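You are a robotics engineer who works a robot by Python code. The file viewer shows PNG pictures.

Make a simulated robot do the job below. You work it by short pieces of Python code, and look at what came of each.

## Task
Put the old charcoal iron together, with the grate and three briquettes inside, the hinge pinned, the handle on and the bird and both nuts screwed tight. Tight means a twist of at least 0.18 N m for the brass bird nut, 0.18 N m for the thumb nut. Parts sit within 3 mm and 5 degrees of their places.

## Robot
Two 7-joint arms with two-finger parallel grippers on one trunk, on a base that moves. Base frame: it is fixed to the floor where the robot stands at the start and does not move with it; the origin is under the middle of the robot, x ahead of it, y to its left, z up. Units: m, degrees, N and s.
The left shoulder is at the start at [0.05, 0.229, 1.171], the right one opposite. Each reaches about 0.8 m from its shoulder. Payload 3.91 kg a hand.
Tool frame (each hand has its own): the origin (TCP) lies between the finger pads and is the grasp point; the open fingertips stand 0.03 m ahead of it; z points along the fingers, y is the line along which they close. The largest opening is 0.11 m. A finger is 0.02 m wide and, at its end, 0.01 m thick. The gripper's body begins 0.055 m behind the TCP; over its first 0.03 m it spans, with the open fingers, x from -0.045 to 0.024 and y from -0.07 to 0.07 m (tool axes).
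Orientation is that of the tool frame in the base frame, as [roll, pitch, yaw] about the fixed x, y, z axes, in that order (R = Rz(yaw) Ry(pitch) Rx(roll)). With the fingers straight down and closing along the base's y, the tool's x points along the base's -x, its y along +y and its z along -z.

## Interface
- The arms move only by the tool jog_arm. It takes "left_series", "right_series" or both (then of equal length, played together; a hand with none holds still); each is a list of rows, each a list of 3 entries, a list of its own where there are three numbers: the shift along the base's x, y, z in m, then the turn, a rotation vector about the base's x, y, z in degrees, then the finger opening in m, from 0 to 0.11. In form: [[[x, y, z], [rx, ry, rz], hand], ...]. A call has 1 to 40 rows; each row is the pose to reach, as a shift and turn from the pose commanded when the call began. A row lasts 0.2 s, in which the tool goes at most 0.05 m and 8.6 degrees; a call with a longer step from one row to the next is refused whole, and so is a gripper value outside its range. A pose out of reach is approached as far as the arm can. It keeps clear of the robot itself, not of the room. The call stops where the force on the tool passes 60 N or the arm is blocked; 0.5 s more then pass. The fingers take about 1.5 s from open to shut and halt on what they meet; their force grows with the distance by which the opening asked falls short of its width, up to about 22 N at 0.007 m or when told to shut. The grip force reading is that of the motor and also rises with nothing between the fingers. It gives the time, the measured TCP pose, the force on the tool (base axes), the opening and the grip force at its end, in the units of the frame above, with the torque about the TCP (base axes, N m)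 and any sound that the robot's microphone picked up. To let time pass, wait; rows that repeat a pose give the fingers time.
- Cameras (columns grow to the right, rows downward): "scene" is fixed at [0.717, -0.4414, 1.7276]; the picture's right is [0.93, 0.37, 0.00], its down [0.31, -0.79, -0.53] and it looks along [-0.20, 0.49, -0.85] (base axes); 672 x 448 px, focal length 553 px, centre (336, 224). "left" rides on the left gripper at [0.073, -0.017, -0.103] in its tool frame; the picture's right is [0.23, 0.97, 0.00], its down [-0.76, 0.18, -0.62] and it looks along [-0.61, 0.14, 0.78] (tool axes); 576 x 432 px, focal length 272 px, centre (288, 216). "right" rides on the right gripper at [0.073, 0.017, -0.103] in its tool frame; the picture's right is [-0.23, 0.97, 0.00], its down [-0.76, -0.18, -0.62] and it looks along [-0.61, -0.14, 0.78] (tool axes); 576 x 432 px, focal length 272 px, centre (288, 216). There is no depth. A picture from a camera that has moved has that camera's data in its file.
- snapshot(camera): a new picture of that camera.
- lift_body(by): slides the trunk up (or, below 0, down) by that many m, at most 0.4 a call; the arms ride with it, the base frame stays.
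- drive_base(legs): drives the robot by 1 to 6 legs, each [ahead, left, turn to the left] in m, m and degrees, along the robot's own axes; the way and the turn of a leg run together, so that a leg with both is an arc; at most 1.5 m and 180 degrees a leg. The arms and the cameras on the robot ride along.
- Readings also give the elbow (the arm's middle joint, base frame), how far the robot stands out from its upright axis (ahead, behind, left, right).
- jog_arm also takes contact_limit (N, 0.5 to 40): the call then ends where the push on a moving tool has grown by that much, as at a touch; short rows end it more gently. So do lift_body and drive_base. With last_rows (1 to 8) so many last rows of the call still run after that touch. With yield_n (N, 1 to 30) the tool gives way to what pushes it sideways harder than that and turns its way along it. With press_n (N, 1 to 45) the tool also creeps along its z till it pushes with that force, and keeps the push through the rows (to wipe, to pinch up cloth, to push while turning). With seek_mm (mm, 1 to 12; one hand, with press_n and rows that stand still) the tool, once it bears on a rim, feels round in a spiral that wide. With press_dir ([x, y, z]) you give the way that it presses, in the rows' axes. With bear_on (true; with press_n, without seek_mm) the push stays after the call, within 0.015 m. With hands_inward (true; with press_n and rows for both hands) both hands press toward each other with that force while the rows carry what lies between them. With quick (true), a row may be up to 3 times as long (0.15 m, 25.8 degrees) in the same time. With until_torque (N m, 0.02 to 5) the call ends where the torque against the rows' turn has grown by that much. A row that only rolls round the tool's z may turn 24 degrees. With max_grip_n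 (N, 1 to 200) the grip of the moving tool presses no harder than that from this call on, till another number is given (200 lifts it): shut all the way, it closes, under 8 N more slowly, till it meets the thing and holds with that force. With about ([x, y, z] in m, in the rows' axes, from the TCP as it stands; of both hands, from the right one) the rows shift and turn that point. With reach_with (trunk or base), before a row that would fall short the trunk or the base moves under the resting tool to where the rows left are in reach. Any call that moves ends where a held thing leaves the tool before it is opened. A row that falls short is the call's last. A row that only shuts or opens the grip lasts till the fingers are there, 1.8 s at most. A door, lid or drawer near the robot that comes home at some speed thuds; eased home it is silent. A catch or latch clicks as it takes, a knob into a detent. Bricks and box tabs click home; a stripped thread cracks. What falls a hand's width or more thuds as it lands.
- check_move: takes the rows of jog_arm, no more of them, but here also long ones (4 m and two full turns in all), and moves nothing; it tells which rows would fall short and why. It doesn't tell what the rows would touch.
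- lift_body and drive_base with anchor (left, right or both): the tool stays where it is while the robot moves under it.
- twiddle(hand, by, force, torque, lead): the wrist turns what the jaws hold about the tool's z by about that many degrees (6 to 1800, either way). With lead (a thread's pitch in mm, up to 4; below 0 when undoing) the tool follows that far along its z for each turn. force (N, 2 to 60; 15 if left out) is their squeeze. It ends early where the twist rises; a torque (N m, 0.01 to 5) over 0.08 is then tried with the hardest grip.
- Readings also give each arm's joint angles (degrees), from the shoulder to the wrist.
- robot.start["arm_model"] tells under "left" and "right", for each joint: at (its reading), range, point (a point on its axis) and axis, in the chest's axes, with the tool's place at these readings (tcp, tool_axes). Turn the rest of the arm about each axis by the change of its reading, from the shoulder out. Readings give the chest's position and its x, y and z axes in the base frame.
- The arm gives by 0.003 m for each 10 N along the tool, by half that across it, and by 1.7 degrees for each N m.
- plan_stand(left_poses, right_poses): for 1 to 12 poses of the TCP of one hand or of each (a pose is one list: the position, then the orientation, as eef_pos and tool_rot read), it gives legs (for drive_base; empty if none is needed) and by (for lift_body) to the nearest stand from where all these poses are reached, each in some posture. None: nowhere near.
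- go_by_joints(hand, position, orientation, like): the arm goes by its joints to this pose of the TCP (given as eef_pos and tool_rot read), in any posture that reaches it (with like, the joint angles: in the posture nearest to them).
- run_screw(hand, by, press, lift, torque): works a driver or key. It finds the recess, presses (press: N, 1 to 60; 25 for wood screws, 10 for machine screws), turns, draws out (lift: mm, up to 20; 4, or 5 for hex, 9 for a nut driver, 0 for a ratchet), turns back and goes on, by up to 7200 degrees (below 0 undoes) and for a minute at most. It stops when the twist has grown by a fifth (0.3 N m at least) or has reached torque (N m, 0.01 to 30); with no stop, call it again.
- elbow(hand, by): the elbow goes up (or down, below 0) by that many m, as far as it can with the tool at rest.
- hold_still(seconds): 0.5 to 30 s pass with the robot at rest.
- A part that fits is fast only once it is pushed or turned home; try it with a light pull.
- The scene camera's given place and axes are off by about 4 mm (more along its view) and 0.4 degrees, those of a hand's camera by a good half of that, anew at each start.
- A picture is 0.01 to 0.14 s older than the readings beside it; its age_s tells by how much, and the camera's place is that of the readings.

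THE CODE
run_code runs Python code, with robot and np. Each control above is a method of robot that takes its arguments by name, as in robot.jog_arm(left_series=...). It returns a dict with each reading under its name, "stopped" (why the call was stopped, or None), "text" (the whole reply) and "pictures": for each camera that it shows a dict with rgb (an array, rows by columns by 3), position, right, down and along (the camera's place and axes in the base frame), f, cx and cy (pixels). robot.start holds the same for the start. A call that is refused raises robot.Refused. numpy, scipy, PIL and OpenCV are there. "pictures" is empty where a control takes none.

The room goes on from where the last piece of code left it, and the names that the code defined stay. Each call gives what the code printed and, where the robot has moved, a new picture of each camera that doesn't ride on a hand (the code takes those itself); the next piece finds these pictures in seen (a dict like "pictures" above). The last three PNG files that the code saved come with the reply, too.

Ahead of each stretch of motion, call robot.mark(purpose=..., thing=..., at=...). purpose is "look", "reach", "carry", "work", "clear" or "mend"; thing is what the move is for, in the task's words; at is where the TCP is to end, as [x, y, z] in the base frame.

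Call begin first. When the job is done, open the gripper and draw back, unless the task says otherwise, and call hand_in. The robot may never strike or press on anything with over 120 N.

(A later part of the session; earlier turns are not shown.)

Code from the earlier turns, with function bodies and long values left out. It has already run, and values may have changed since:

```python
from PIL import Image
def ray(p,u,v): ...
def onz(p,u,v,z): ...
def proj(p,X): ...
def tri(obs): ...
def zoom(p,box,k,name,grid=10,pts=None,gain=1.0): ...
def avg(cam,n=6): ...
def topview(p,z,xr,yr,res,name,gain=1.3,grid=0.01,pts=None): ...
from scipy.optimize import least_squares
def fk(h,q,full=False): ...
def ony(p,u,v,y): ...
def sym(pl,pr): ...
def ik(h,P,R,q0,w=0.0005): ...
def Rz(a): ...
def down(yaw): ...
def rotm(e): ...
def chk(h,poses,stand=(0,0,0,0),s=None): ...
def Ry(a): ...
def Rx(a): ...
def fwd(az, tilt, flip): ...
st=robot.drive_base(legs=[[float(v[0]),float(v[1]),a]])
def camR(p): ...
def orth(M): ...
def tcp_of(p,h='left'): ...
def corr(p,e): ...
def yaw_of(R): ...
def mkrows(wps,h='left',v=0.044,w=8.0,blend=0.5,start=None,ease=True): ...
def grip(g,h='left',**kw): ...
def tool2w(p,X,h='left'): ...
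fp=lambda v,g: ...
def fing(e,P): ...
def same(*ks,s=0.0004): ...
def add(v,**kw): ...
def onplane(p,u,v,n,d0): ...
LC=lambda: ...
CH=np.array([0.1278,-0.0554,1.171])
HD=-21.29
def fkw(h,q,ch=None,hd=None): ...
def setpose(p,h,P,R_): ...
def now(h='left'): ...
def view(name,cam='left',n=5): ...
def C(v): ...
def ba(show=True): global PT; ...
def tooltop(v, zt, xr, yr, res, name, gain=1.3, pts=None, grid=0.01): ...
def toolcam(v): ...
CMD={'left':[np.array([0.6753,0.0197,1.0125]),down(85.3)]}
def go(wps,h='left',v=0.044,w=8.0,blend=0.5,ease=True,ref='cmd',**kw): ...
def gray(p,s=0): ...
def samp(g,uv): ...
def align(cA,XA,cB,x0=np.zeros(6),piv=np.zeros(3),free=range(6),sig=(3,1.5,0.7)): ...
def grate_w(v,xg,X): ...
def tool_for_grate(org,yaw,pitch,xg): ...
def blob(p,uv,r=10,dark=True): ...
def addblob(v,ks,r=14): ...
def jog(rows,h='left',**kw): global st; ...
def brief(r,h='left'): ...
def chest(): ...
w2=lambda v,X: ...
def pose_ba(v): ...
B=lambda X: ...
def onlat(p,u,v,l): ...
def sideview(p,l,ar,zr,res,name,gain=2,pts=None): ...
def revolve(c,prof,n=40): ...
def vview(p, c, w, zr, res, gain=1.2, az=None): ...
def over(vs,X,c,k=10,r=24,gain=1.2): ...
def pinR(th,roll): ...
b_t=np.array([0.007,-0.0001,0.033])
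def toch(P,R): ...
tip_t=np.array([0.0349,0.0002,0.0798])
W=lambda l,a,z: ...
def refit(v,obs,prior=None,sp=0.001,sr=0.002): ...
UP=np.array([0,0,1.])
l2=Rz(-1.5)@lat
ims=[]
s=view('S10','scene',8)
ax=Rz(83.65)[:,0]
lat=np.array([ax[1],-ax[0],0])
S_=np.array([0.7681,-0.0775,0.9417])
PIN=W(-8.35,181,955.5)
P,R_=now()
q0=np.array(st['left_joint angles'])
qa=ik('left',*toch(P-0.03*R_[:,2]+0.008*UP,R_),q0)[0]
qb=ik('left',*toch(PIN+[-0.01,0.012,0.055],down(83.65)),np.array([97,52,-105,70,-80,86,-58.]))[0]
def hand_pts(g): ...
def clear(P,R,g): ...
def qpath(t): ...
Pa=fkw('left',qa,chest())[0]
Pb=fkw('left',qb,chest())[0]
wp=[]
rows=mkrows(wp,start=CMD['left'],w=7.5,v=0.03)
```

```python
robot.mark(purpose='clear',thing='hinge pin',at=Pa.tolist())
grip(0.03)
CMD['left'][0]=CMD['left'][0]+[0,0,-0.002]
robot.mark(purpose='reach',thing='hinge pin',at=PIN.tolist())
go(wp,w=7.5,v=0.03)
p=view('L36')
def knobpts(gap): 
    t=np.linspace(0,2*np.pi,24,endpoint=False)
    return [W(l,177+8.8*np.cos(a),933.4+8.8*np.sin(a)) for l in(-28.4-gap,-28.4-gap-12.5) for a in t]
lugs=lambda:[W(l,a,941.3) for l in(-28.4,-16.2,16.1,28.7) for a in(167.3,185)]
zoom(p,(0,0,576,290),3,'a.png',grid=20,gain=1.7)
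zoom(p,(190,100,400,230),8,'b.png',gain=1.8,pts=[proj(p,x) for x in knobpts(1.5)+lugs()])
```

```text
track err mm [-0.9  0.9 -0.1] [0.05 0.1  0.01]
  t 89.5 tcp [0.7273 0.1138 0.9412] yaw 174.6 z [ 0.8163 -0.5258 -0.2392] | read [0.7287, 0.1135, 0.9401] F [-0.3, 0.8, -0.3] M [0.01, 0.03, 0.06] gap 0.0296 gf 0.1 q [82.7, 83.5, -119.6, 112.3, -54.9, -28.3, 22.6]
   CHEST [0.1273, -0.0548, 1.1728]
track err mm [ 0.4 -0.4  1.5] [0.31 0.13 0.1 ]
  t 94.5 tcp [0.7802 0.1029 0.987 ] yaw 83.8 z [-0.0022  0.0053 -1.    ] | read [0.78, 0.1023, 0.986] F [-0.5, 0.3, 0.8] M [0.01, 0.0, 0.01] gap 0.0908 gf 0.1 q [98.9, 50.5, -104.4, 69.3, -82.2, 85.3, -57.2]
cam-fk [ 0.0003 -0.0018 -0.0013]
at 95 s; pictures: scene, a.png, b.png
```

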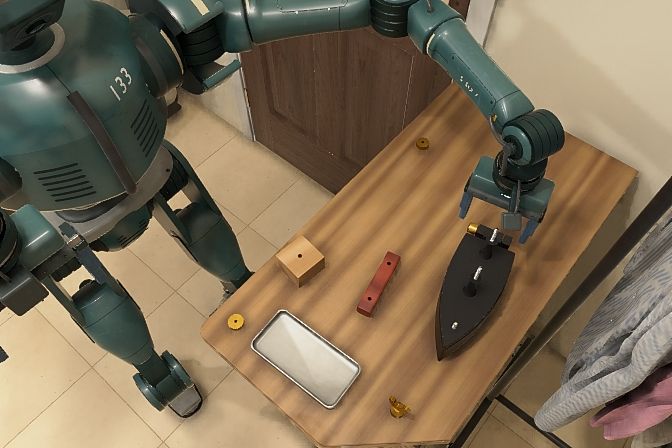

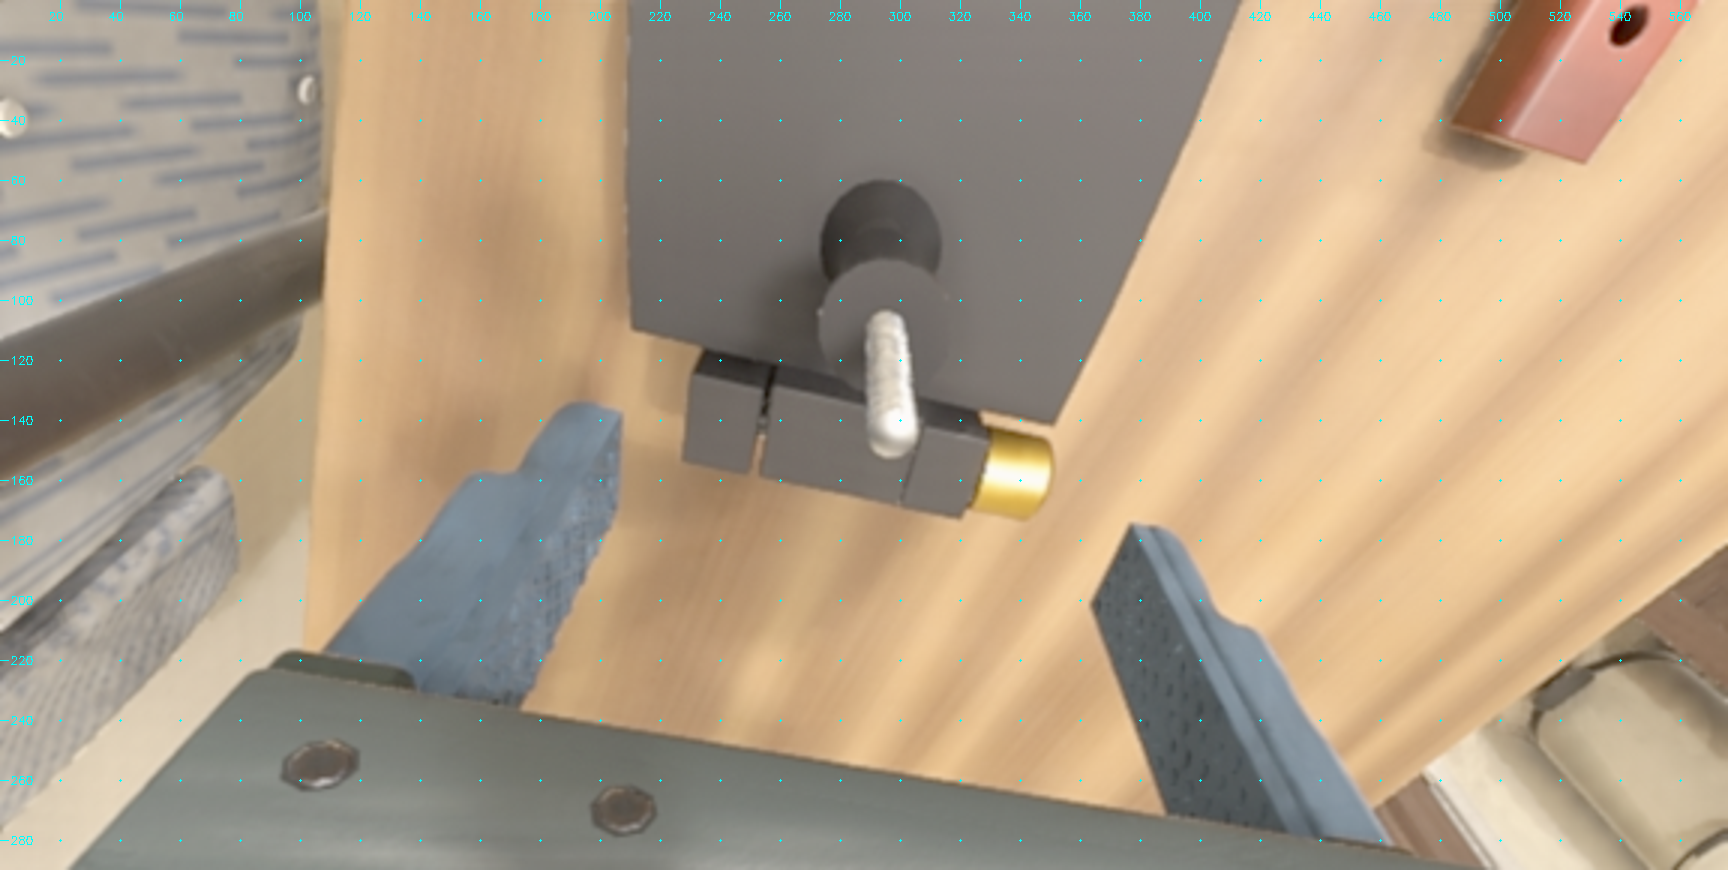

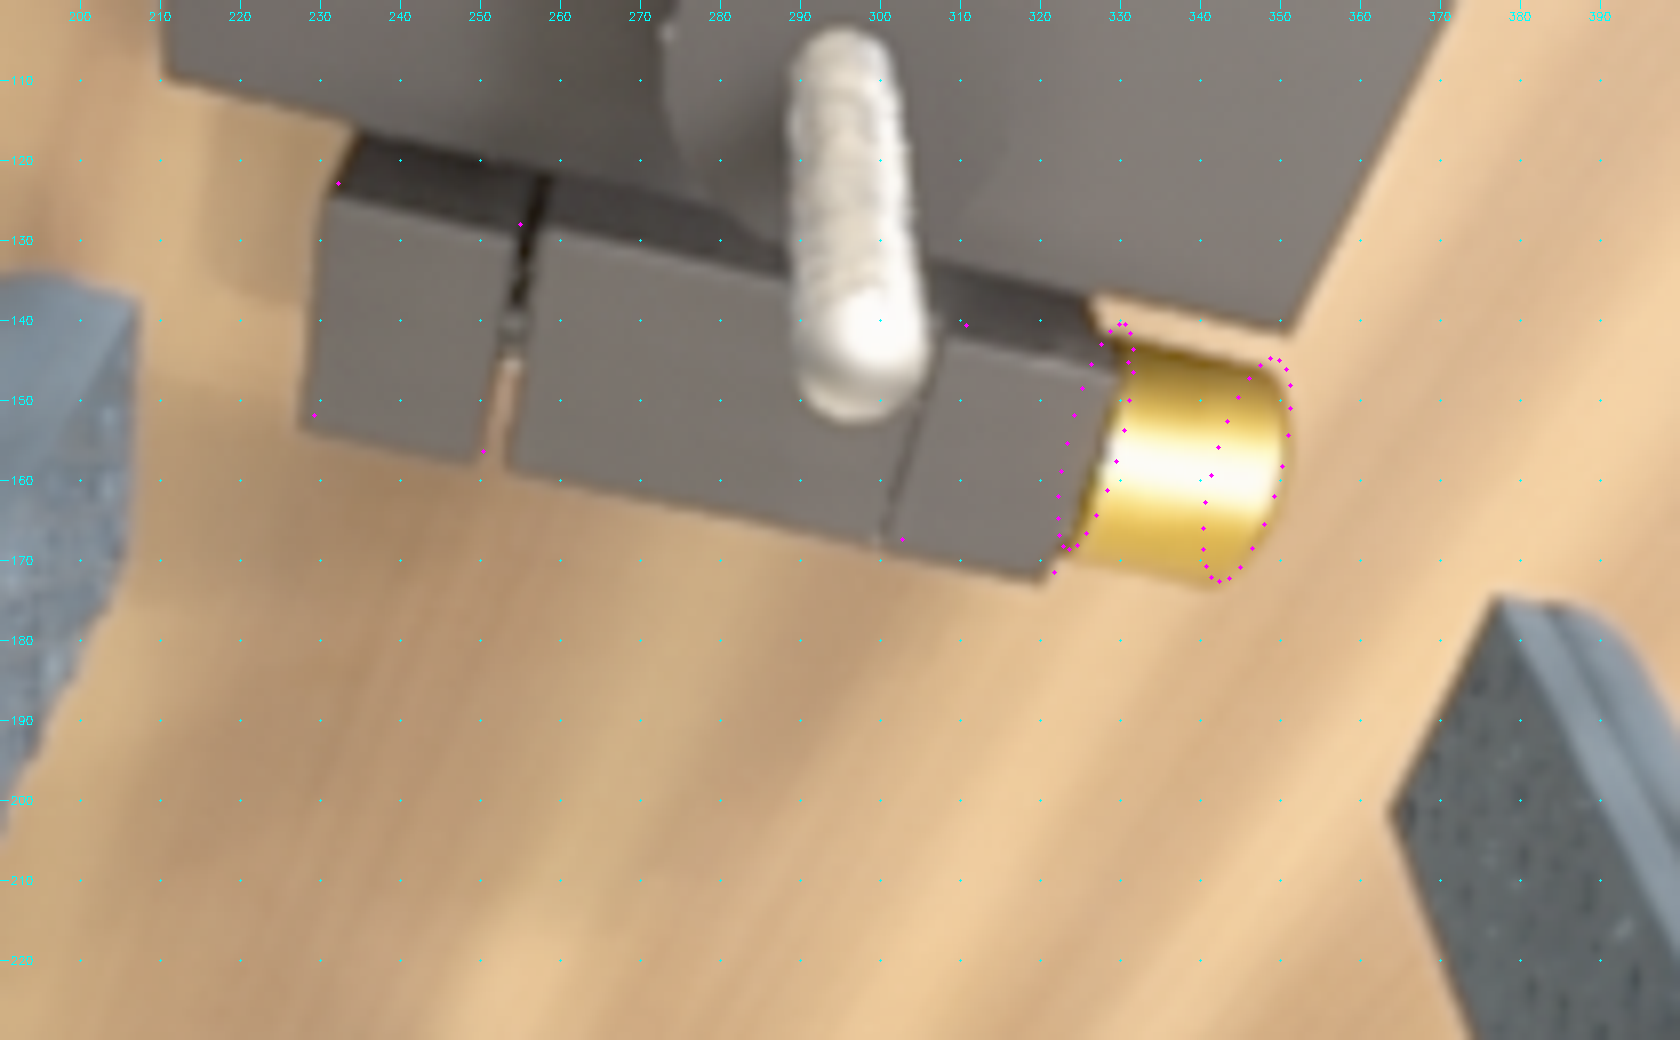

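```python
go([(PIN+0.0008*lat+0.0008*ax,down(83.65),0.088)],v=0.012,ref='now')
p=view('L37')
robot.mark(purpose='work',thing='hinge pin',at=PIN.tolist())
jog([[[0,0,0],[0,0,0],0]]*3)
p=view('L38')
ims=[]
for v in ('L37','L38'):
    zoom(C(v),(190,125,400,215),8,'tmp.jpg',gain=1.8);ims.append(np.array(Image.open('tmp.jpg')))
Image.fromarray(np.vstack(ims)).save('b.png')
```

```text
track err mm [-1.5  0.2  2.6] [-0.01 -0.02  0.03]
  t 95.7 tcp [0.7788 0.1046 0.9565] yaw 83.6 z [ 0.0026 -0.0055 -1.    ] | read [0.7789, 0.1053, 0.9552] F [0.5, -0.1, 0.3] M [0.04, 0.01, 0.0] gap 0.0881 gf 0.0 q [95.6, 51.2, -104.6, 70.0, -83.0, 81.3, -57.3]
cam-fk [-0.0006 -0.0006 -0.0026]
track err mm [0.2 1.2 2.6] [-0.03 -0.07  0.31]
  t 101.2 tcp [0.7805 0.1057 0.9565] yaw 83.9 z [ 0.0036 -0.0059 -1.    ] | read [0.7805, 0.1051, 0.9552] F [3.2, -0.2, 0.2] M [-0.01, 0.09, 0.0] gap 0.0735 gf 21.8 q [95.5, 51.1, -104.5, 69.5, -83.0, 81.3, -57.4]
cam-fk [ 0.0002 -0.0014 -0.002 ]
at 103 s; pictures: scene, b.png
```

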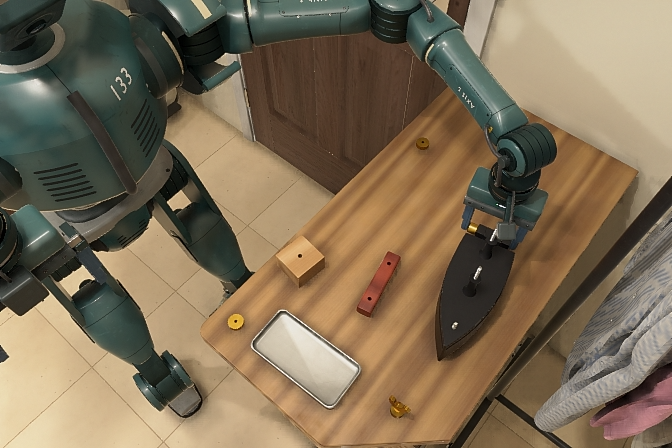

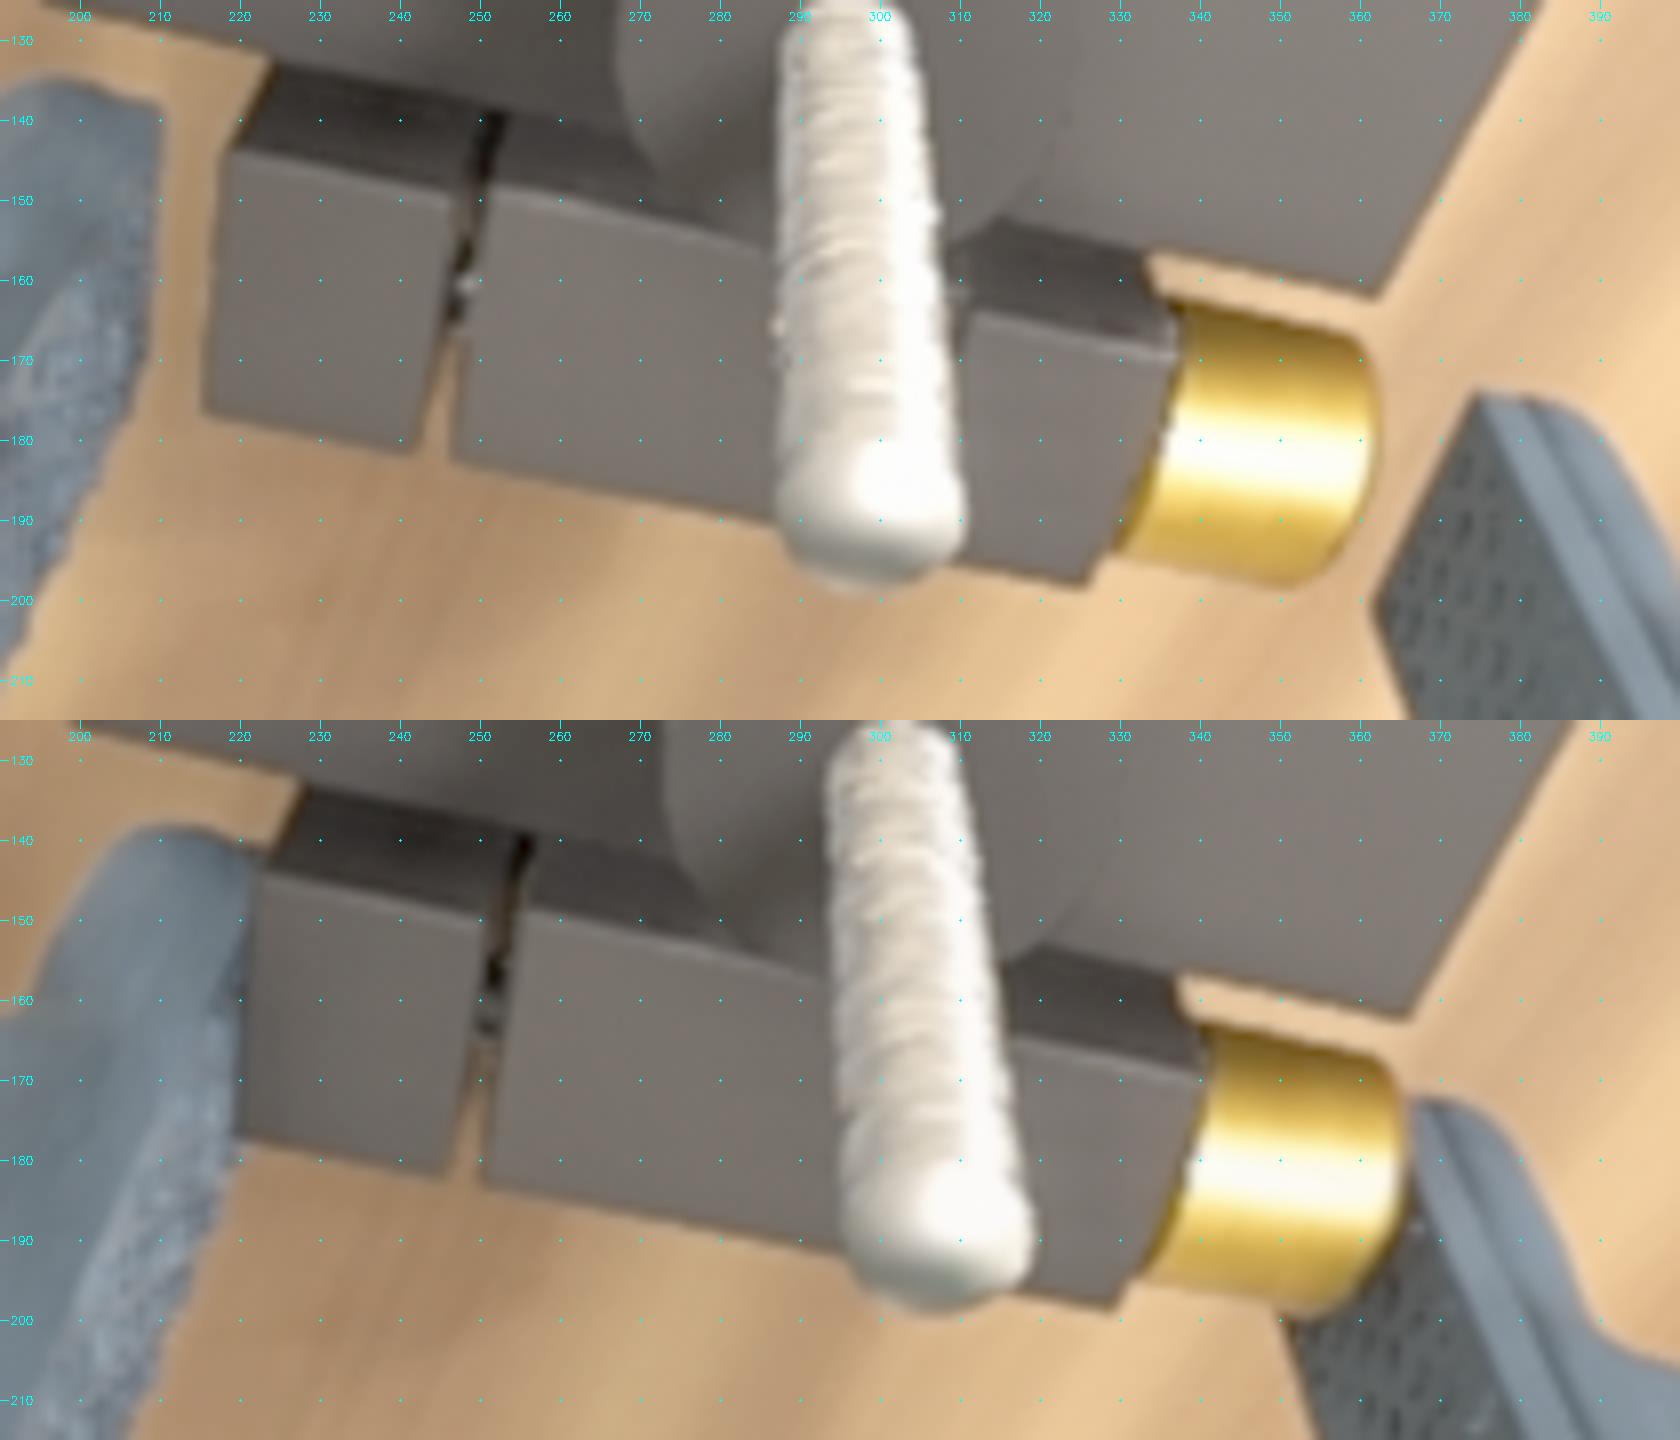

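```python
Image.fromarray(np.vstack([topview(C(v),0.882,(0.605,0.66),(-0.095,0.05),0.00012,None,gain=1.2,pts=[PT['h1'],PT['h2']]) for v in ('L1','L9','L22')])).save('a.png')
hc=(PT['h1']+PT['h2'])/2;hd=PT['h2']-PT['h1'];print(hc,np.degrees(np.arctan2(hd[1],hd[0])),np.linalg.norm(hd))
Image.fromarray(np.vstack([vview(C(v),hc+off*lat,0.07,(0.85,0.90),0.0001,az=82.9) for v,off in (('L22',0.0115),('R0',-0.0115),('L9',0.0115))])).save('b.png')
Image.fromarray(np.hstack([topview(C('L36'),z,(0.765,0.805),(0.045,0.085),0.00007,None,gain=1.5,grid=0.005) for z in (0.9302,0.9745,1.008)])).save('c.png')
print(blob(C('L36'),(542.5,8),8),proj(C('L36'),PT['h2']))
```

```text
[ 0.6321 -0.0225  0.8821] 82.95342228778013 0.07486674562204139
((np.float64(543.01), np.float64(8.71)), np.float64(11.9)) [544.2889   7.2867]
at 103 s; pictures: a.png, b.png, c.png
```

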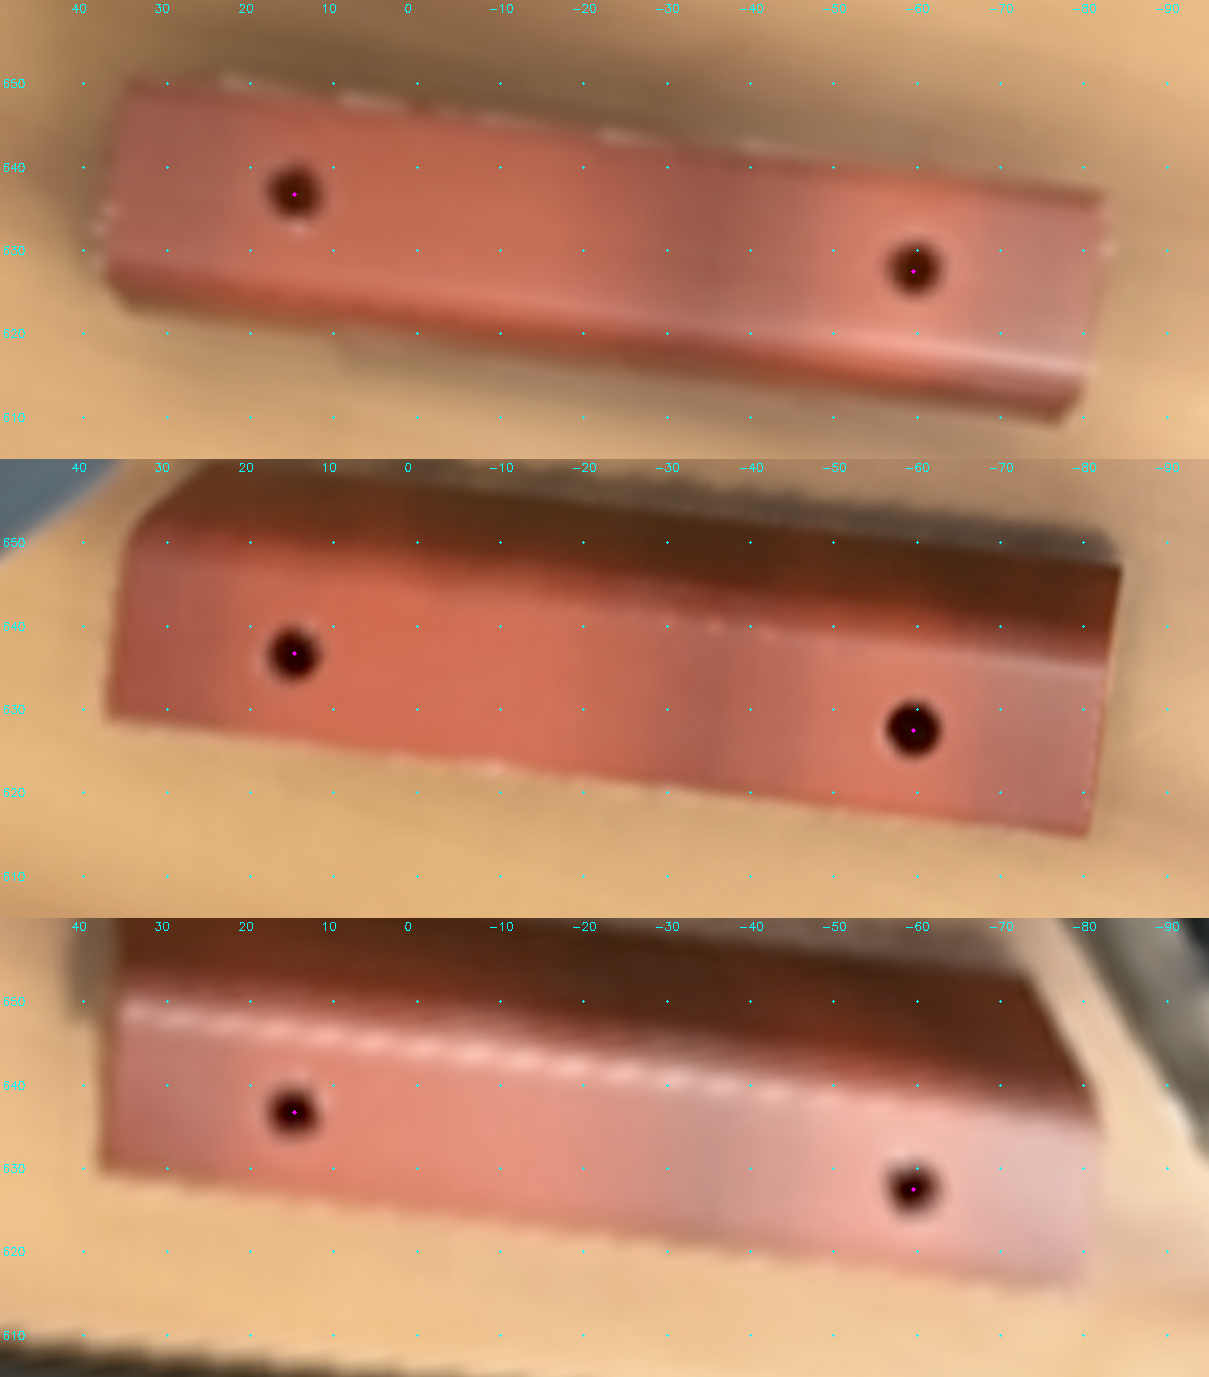

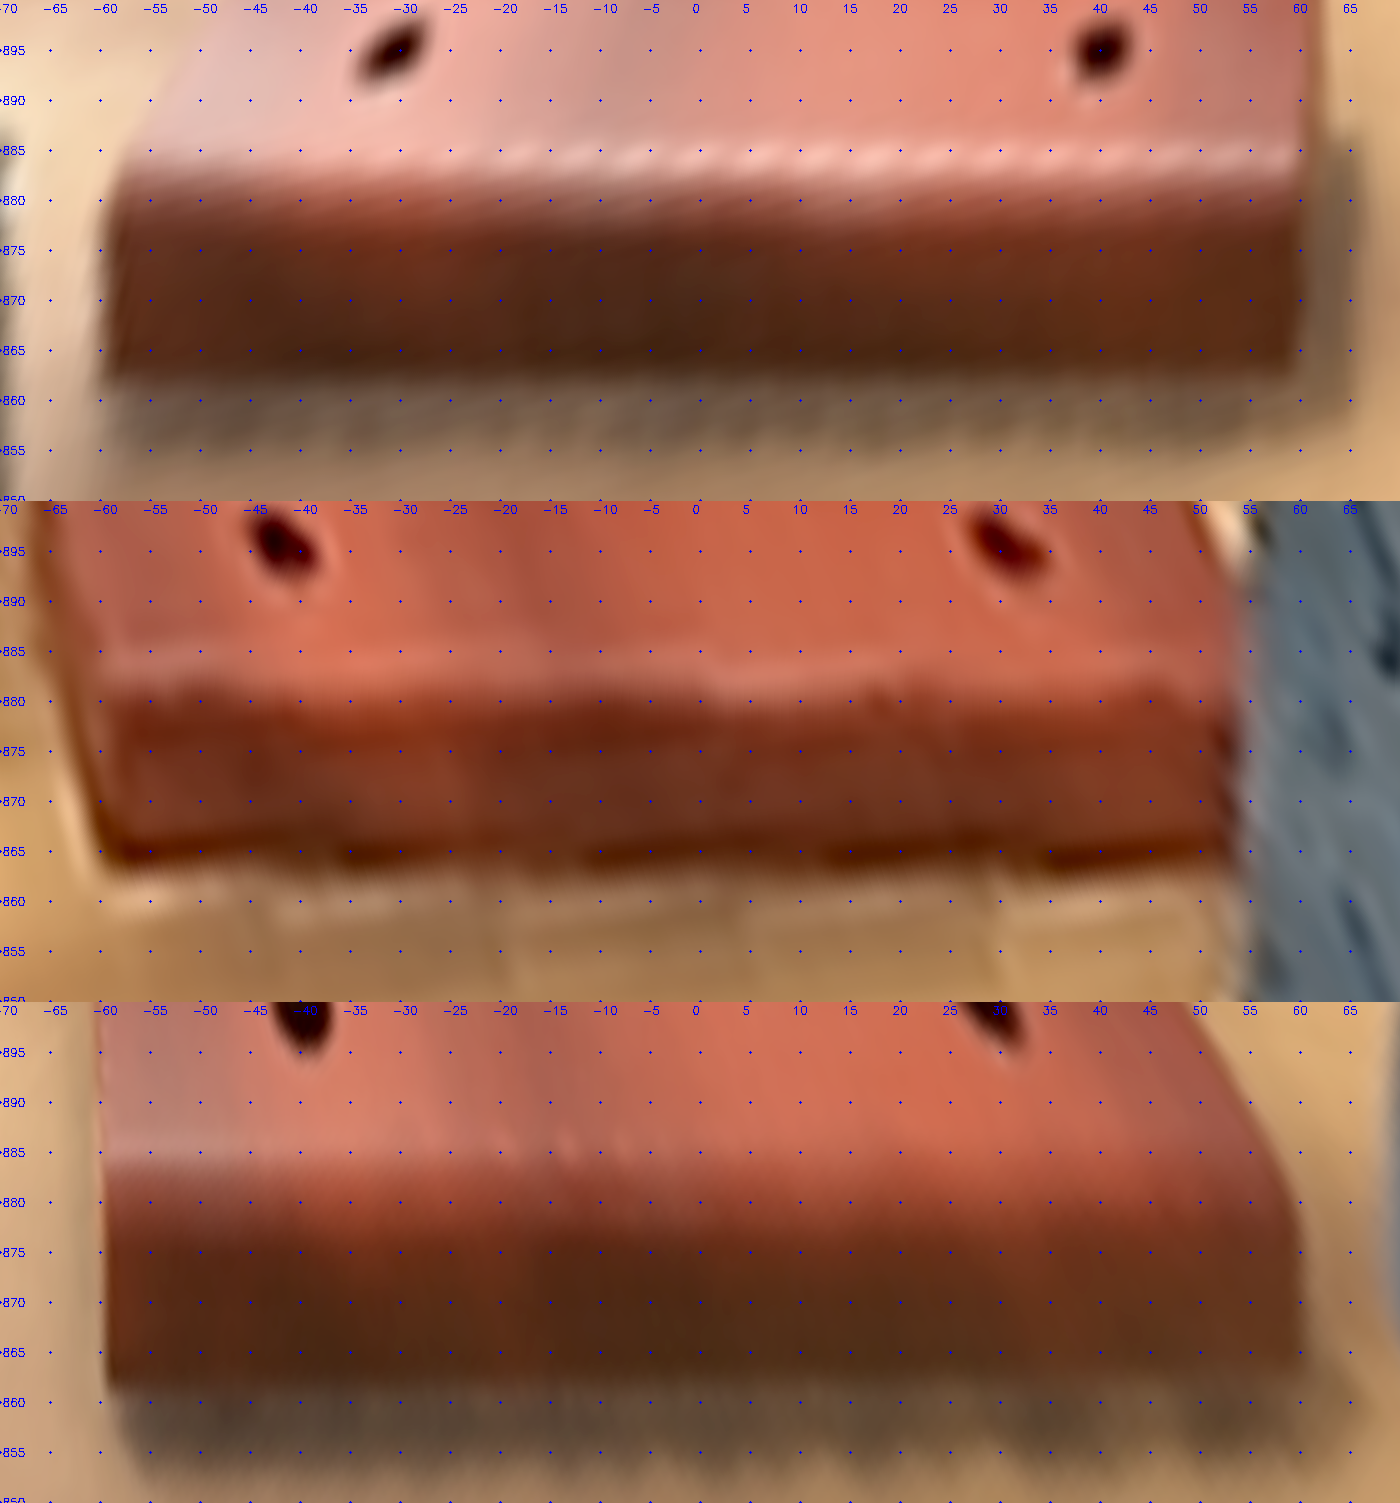

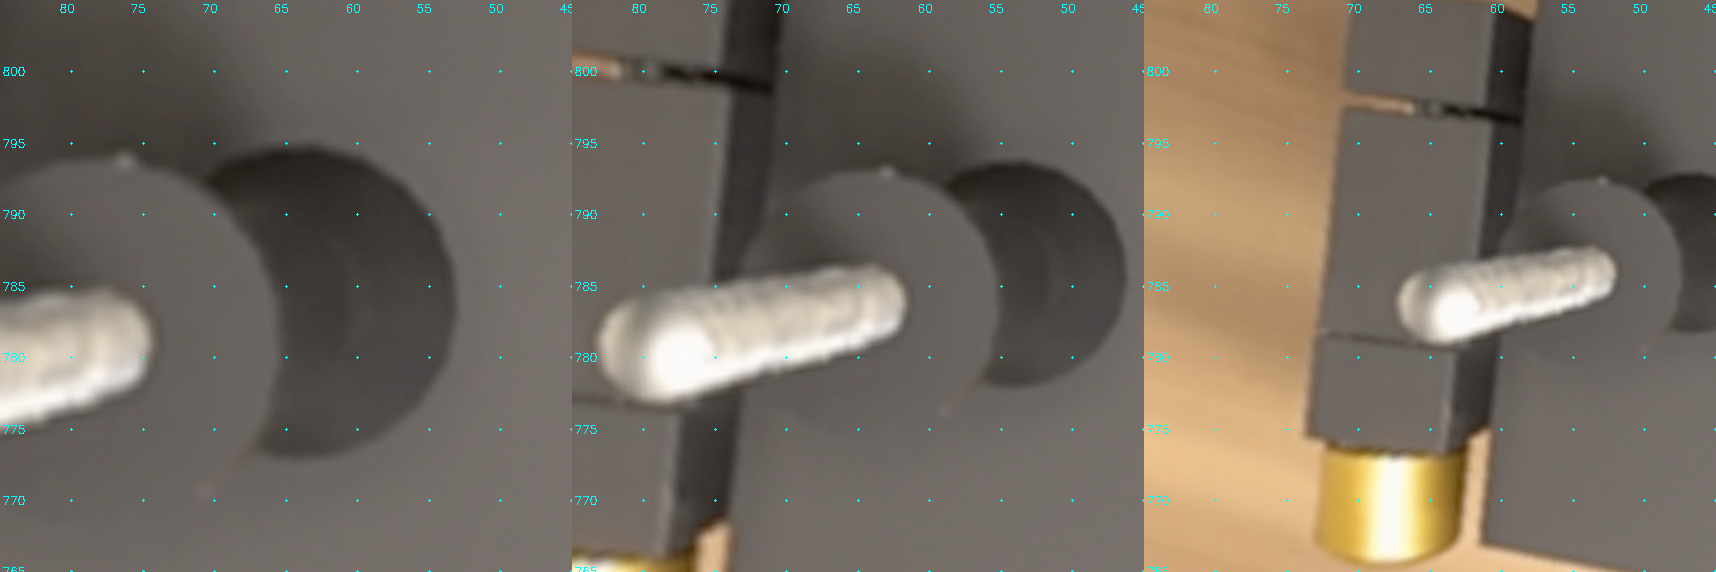

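```python
robot.mark(purpose='clear',thing='hinge pin',at=[0.779,0.107,0.995])
grip(0.088)
CMD['left'][0]=CMD['left'][0]+[0,0,0.001]
robot.mark(purpose='reach',thing='handle',at=[hc[0],hc[1],0.8965])
go([([0.779,0.108,0.997],down(83.6),0.088),([0.68,0.105,0.99],down(83.3),0.055),([hc[0],hc[1],0.955],down(83),0.04),([hc[0],hc[1],0.922],None,0.04)],v=0.035)
p=view('L39')
for k in('h1','h2'):
    uv,d=blob(p,proj(p,PT[k]),13);print(k,onz(p,*uv,0.8821),PT[k])
s=view('S11','scene',8)
topview(s,0.9302,(0.72,0.84),(-0.125,0.12),0.00015,'c.png',gain=1.7)
zoom(p,(0,0,576,290),3,'a.png',grid=20,gain=1.5)
```

```text
track err mm [-1.1  0.3  1.8] [0.04 0.03 0.13]
  t 104.0 tcp [0.7792 0.1047 0.9558] yaw 83.7 z [ 0.0017 -0.0046 -1.    ] | read [0.7801, 0.1055, 0.9558] F [-0.4, -0.4, -0.3] M [0.0, -0.03, -0.01] gap 0.0884 gf 0.1 q [95.5, 51.1, -104.6, 69.8, -83.0, 81.3, -57.3]
track err mm [-0.  -0.5 -0. ] [0.14 0.22 0.38]
  t 106.7 tcp [ 0.6321 -0.023   0.922 ] yaw 83.4 z [-0.0038  0.0025 -1.    ] | read [0.6331, -0.023, 0.9204] F [0.1, 0.4, -0.2] M [0.0, -0.01, -0.01] gap 0.0409 gf 0.0 q [94.3, 46.6, -106.7, 102.3, -89.8, 76.3, -20.1]
   CHEST [0.1273, -0.0548, 1.1727]
cam-fk [ 0.0001 -0.0016 -0.0008]
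h1 [ 0.6273 -0.0595  0.8821] [ 0.6275 -0.0596  0.882 ]
h2 [0.6363 0.0155 0.8821] [0.6367 0.0147 0.8822]
at 107 s; pictures: scene, c.png, a.png
```

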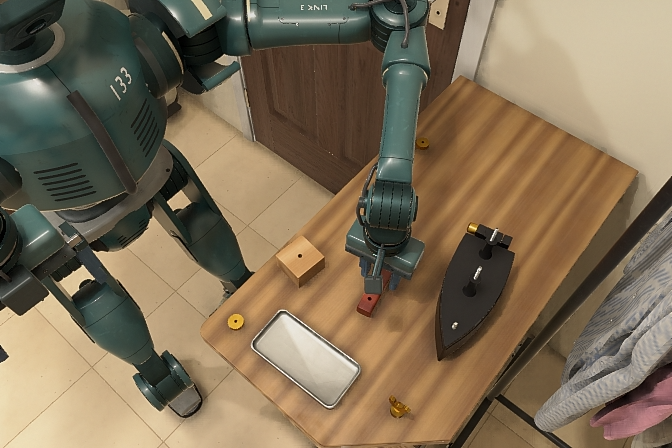

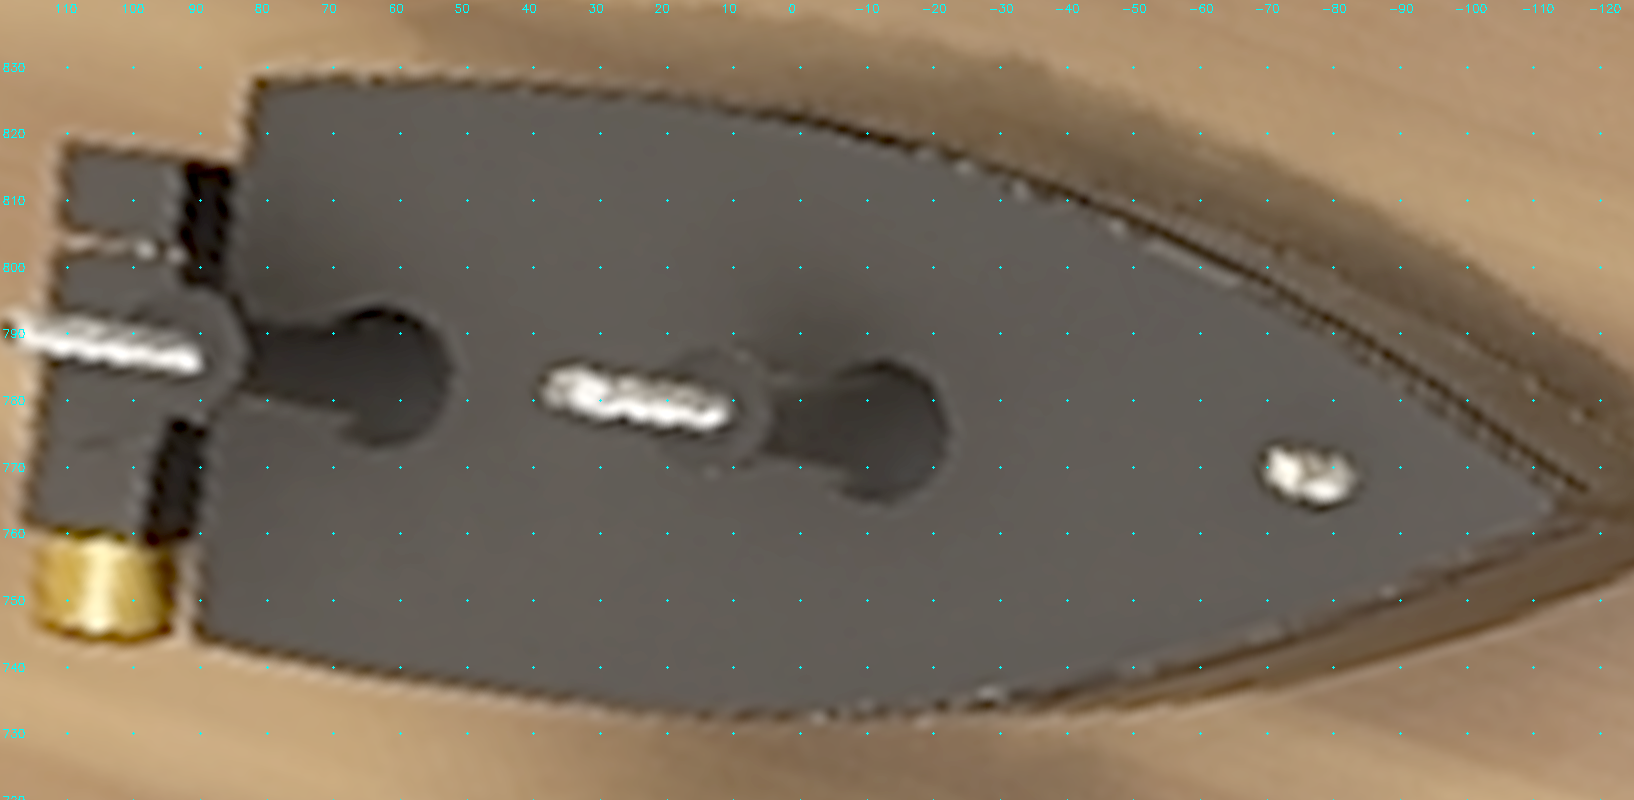

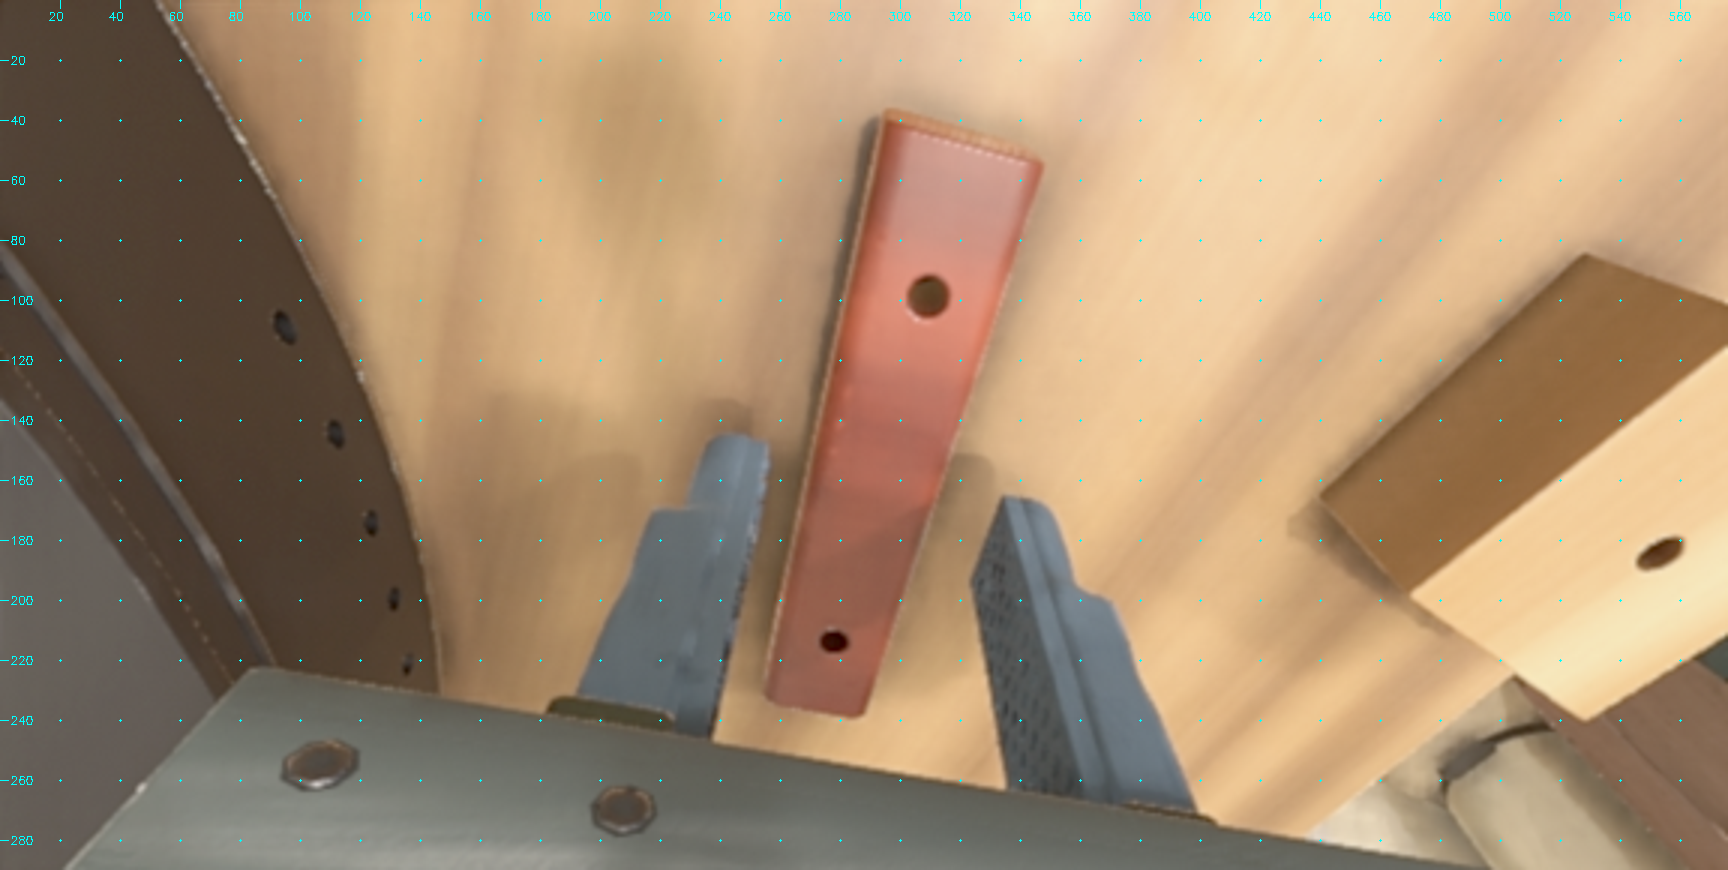

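```python
go([([0.6319,-0.0222,0.8965],down(83),0.038)],v=0.012)
grip(0.0)
p=view('L40');zh=now()[0][2]-0.8821;tc=toolcam('L40')
for k in('h1','h2'):
    uv,d=blob(p,proj(p,PT[k]),14);print(k,np.array(uv),d,onz(tc,*uv,-zh))
robot.mark(purpose='carry',thing='handle',at=[0.7794,0.0257,1.011])
go([([0.635,-0.021,0.96],down(83),0),([0.70,0.0,1.075],down(83.4),0),([0.7794,0.0257,1.072],down(83.7),0),([0.7794,0.0257,1.056],None,0)],v=0.032)
p=view('L41');tc=toolcam('L41')
zoom(p,(0,0,576,290),3,'a.png',grid=20,gain=1.7)
topview(p,0.9302,(0.72,0.84),(-0.07,0.12),0.000125,'b.png',gain=1.7)
s=view('S12','scene',8);zoom(s,(440,195,530,310),10,'c.png',gain=1.6)
```

```text
track err mm [ 0.6 -0.9  1.4] [0.02 0.16 0.41]
  t 107.8 tcp [ 0.6325 -0.0231  0.8978] yaw 83.4 z [-0.0028  0.0003 -1.    ] | read [0.6327, -0.0231, 0.8973] F [-0.5, -0.2, 0.1] M [-0.03, -0.03, -0.01] gap 0.0383 gf 0.0 q [91.6, 46.0, -107.6, 101.2, -92.0, 73.7, -20.0]
   CHEST [0.1273, -0.0548, 1.1727]
track err mm [ 0.6 -0.9  1.4] [0.02 0.16 0.41]
  t 108.6 tcp [ 0.6325 -0.0231  0.8978] yaw 83.4 z [-0.0028  0.0003 -1.    ] | read [0.6328, -0.0231, 0.8972] F [-0.5, 0.2, 0.9] M [-0.03, -0.03, -0.04] gap 0.025 gf 22.0 q [91.6, 46.0, -107.6, 101.2, -92.0, 73.7, -20.0]
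   CHEST [0.1272, -0.0548, 1.1727]
cam-fk [-0.0003  0.0002 -0.0026]
h1 [312.53 115.27] 16.1 [-0.0366  0.0003 -0.0157]
h2 [276.96 239.68] 8.7 [ 0.0392  0.0003 -0.0157]
track err mm [ 0.1 -0.5 -1.7] [0.24 0.04 0.19]
  t 111.2 tcp [0.7795 0.0252 1.0543] yaw 83.9 z [-0.0007  0.0042 -1.    ] | read [0.7794, 0.0256, 1.0547] F [-0.2, 0.3, -1.5] M [0.01, 0.02, 0.0] gap 0.025 gf 22.2 q [103.5, 39.5, -100.4, 63.4, -80.1, 93.3, -51.6]
   CHEST [0.1281, -0.056, 1.1693]
cam-fk [ 0.0007 -0.0007  0.0006]
at 111 s; pictures: scene, a.png, b.png, c.png
```

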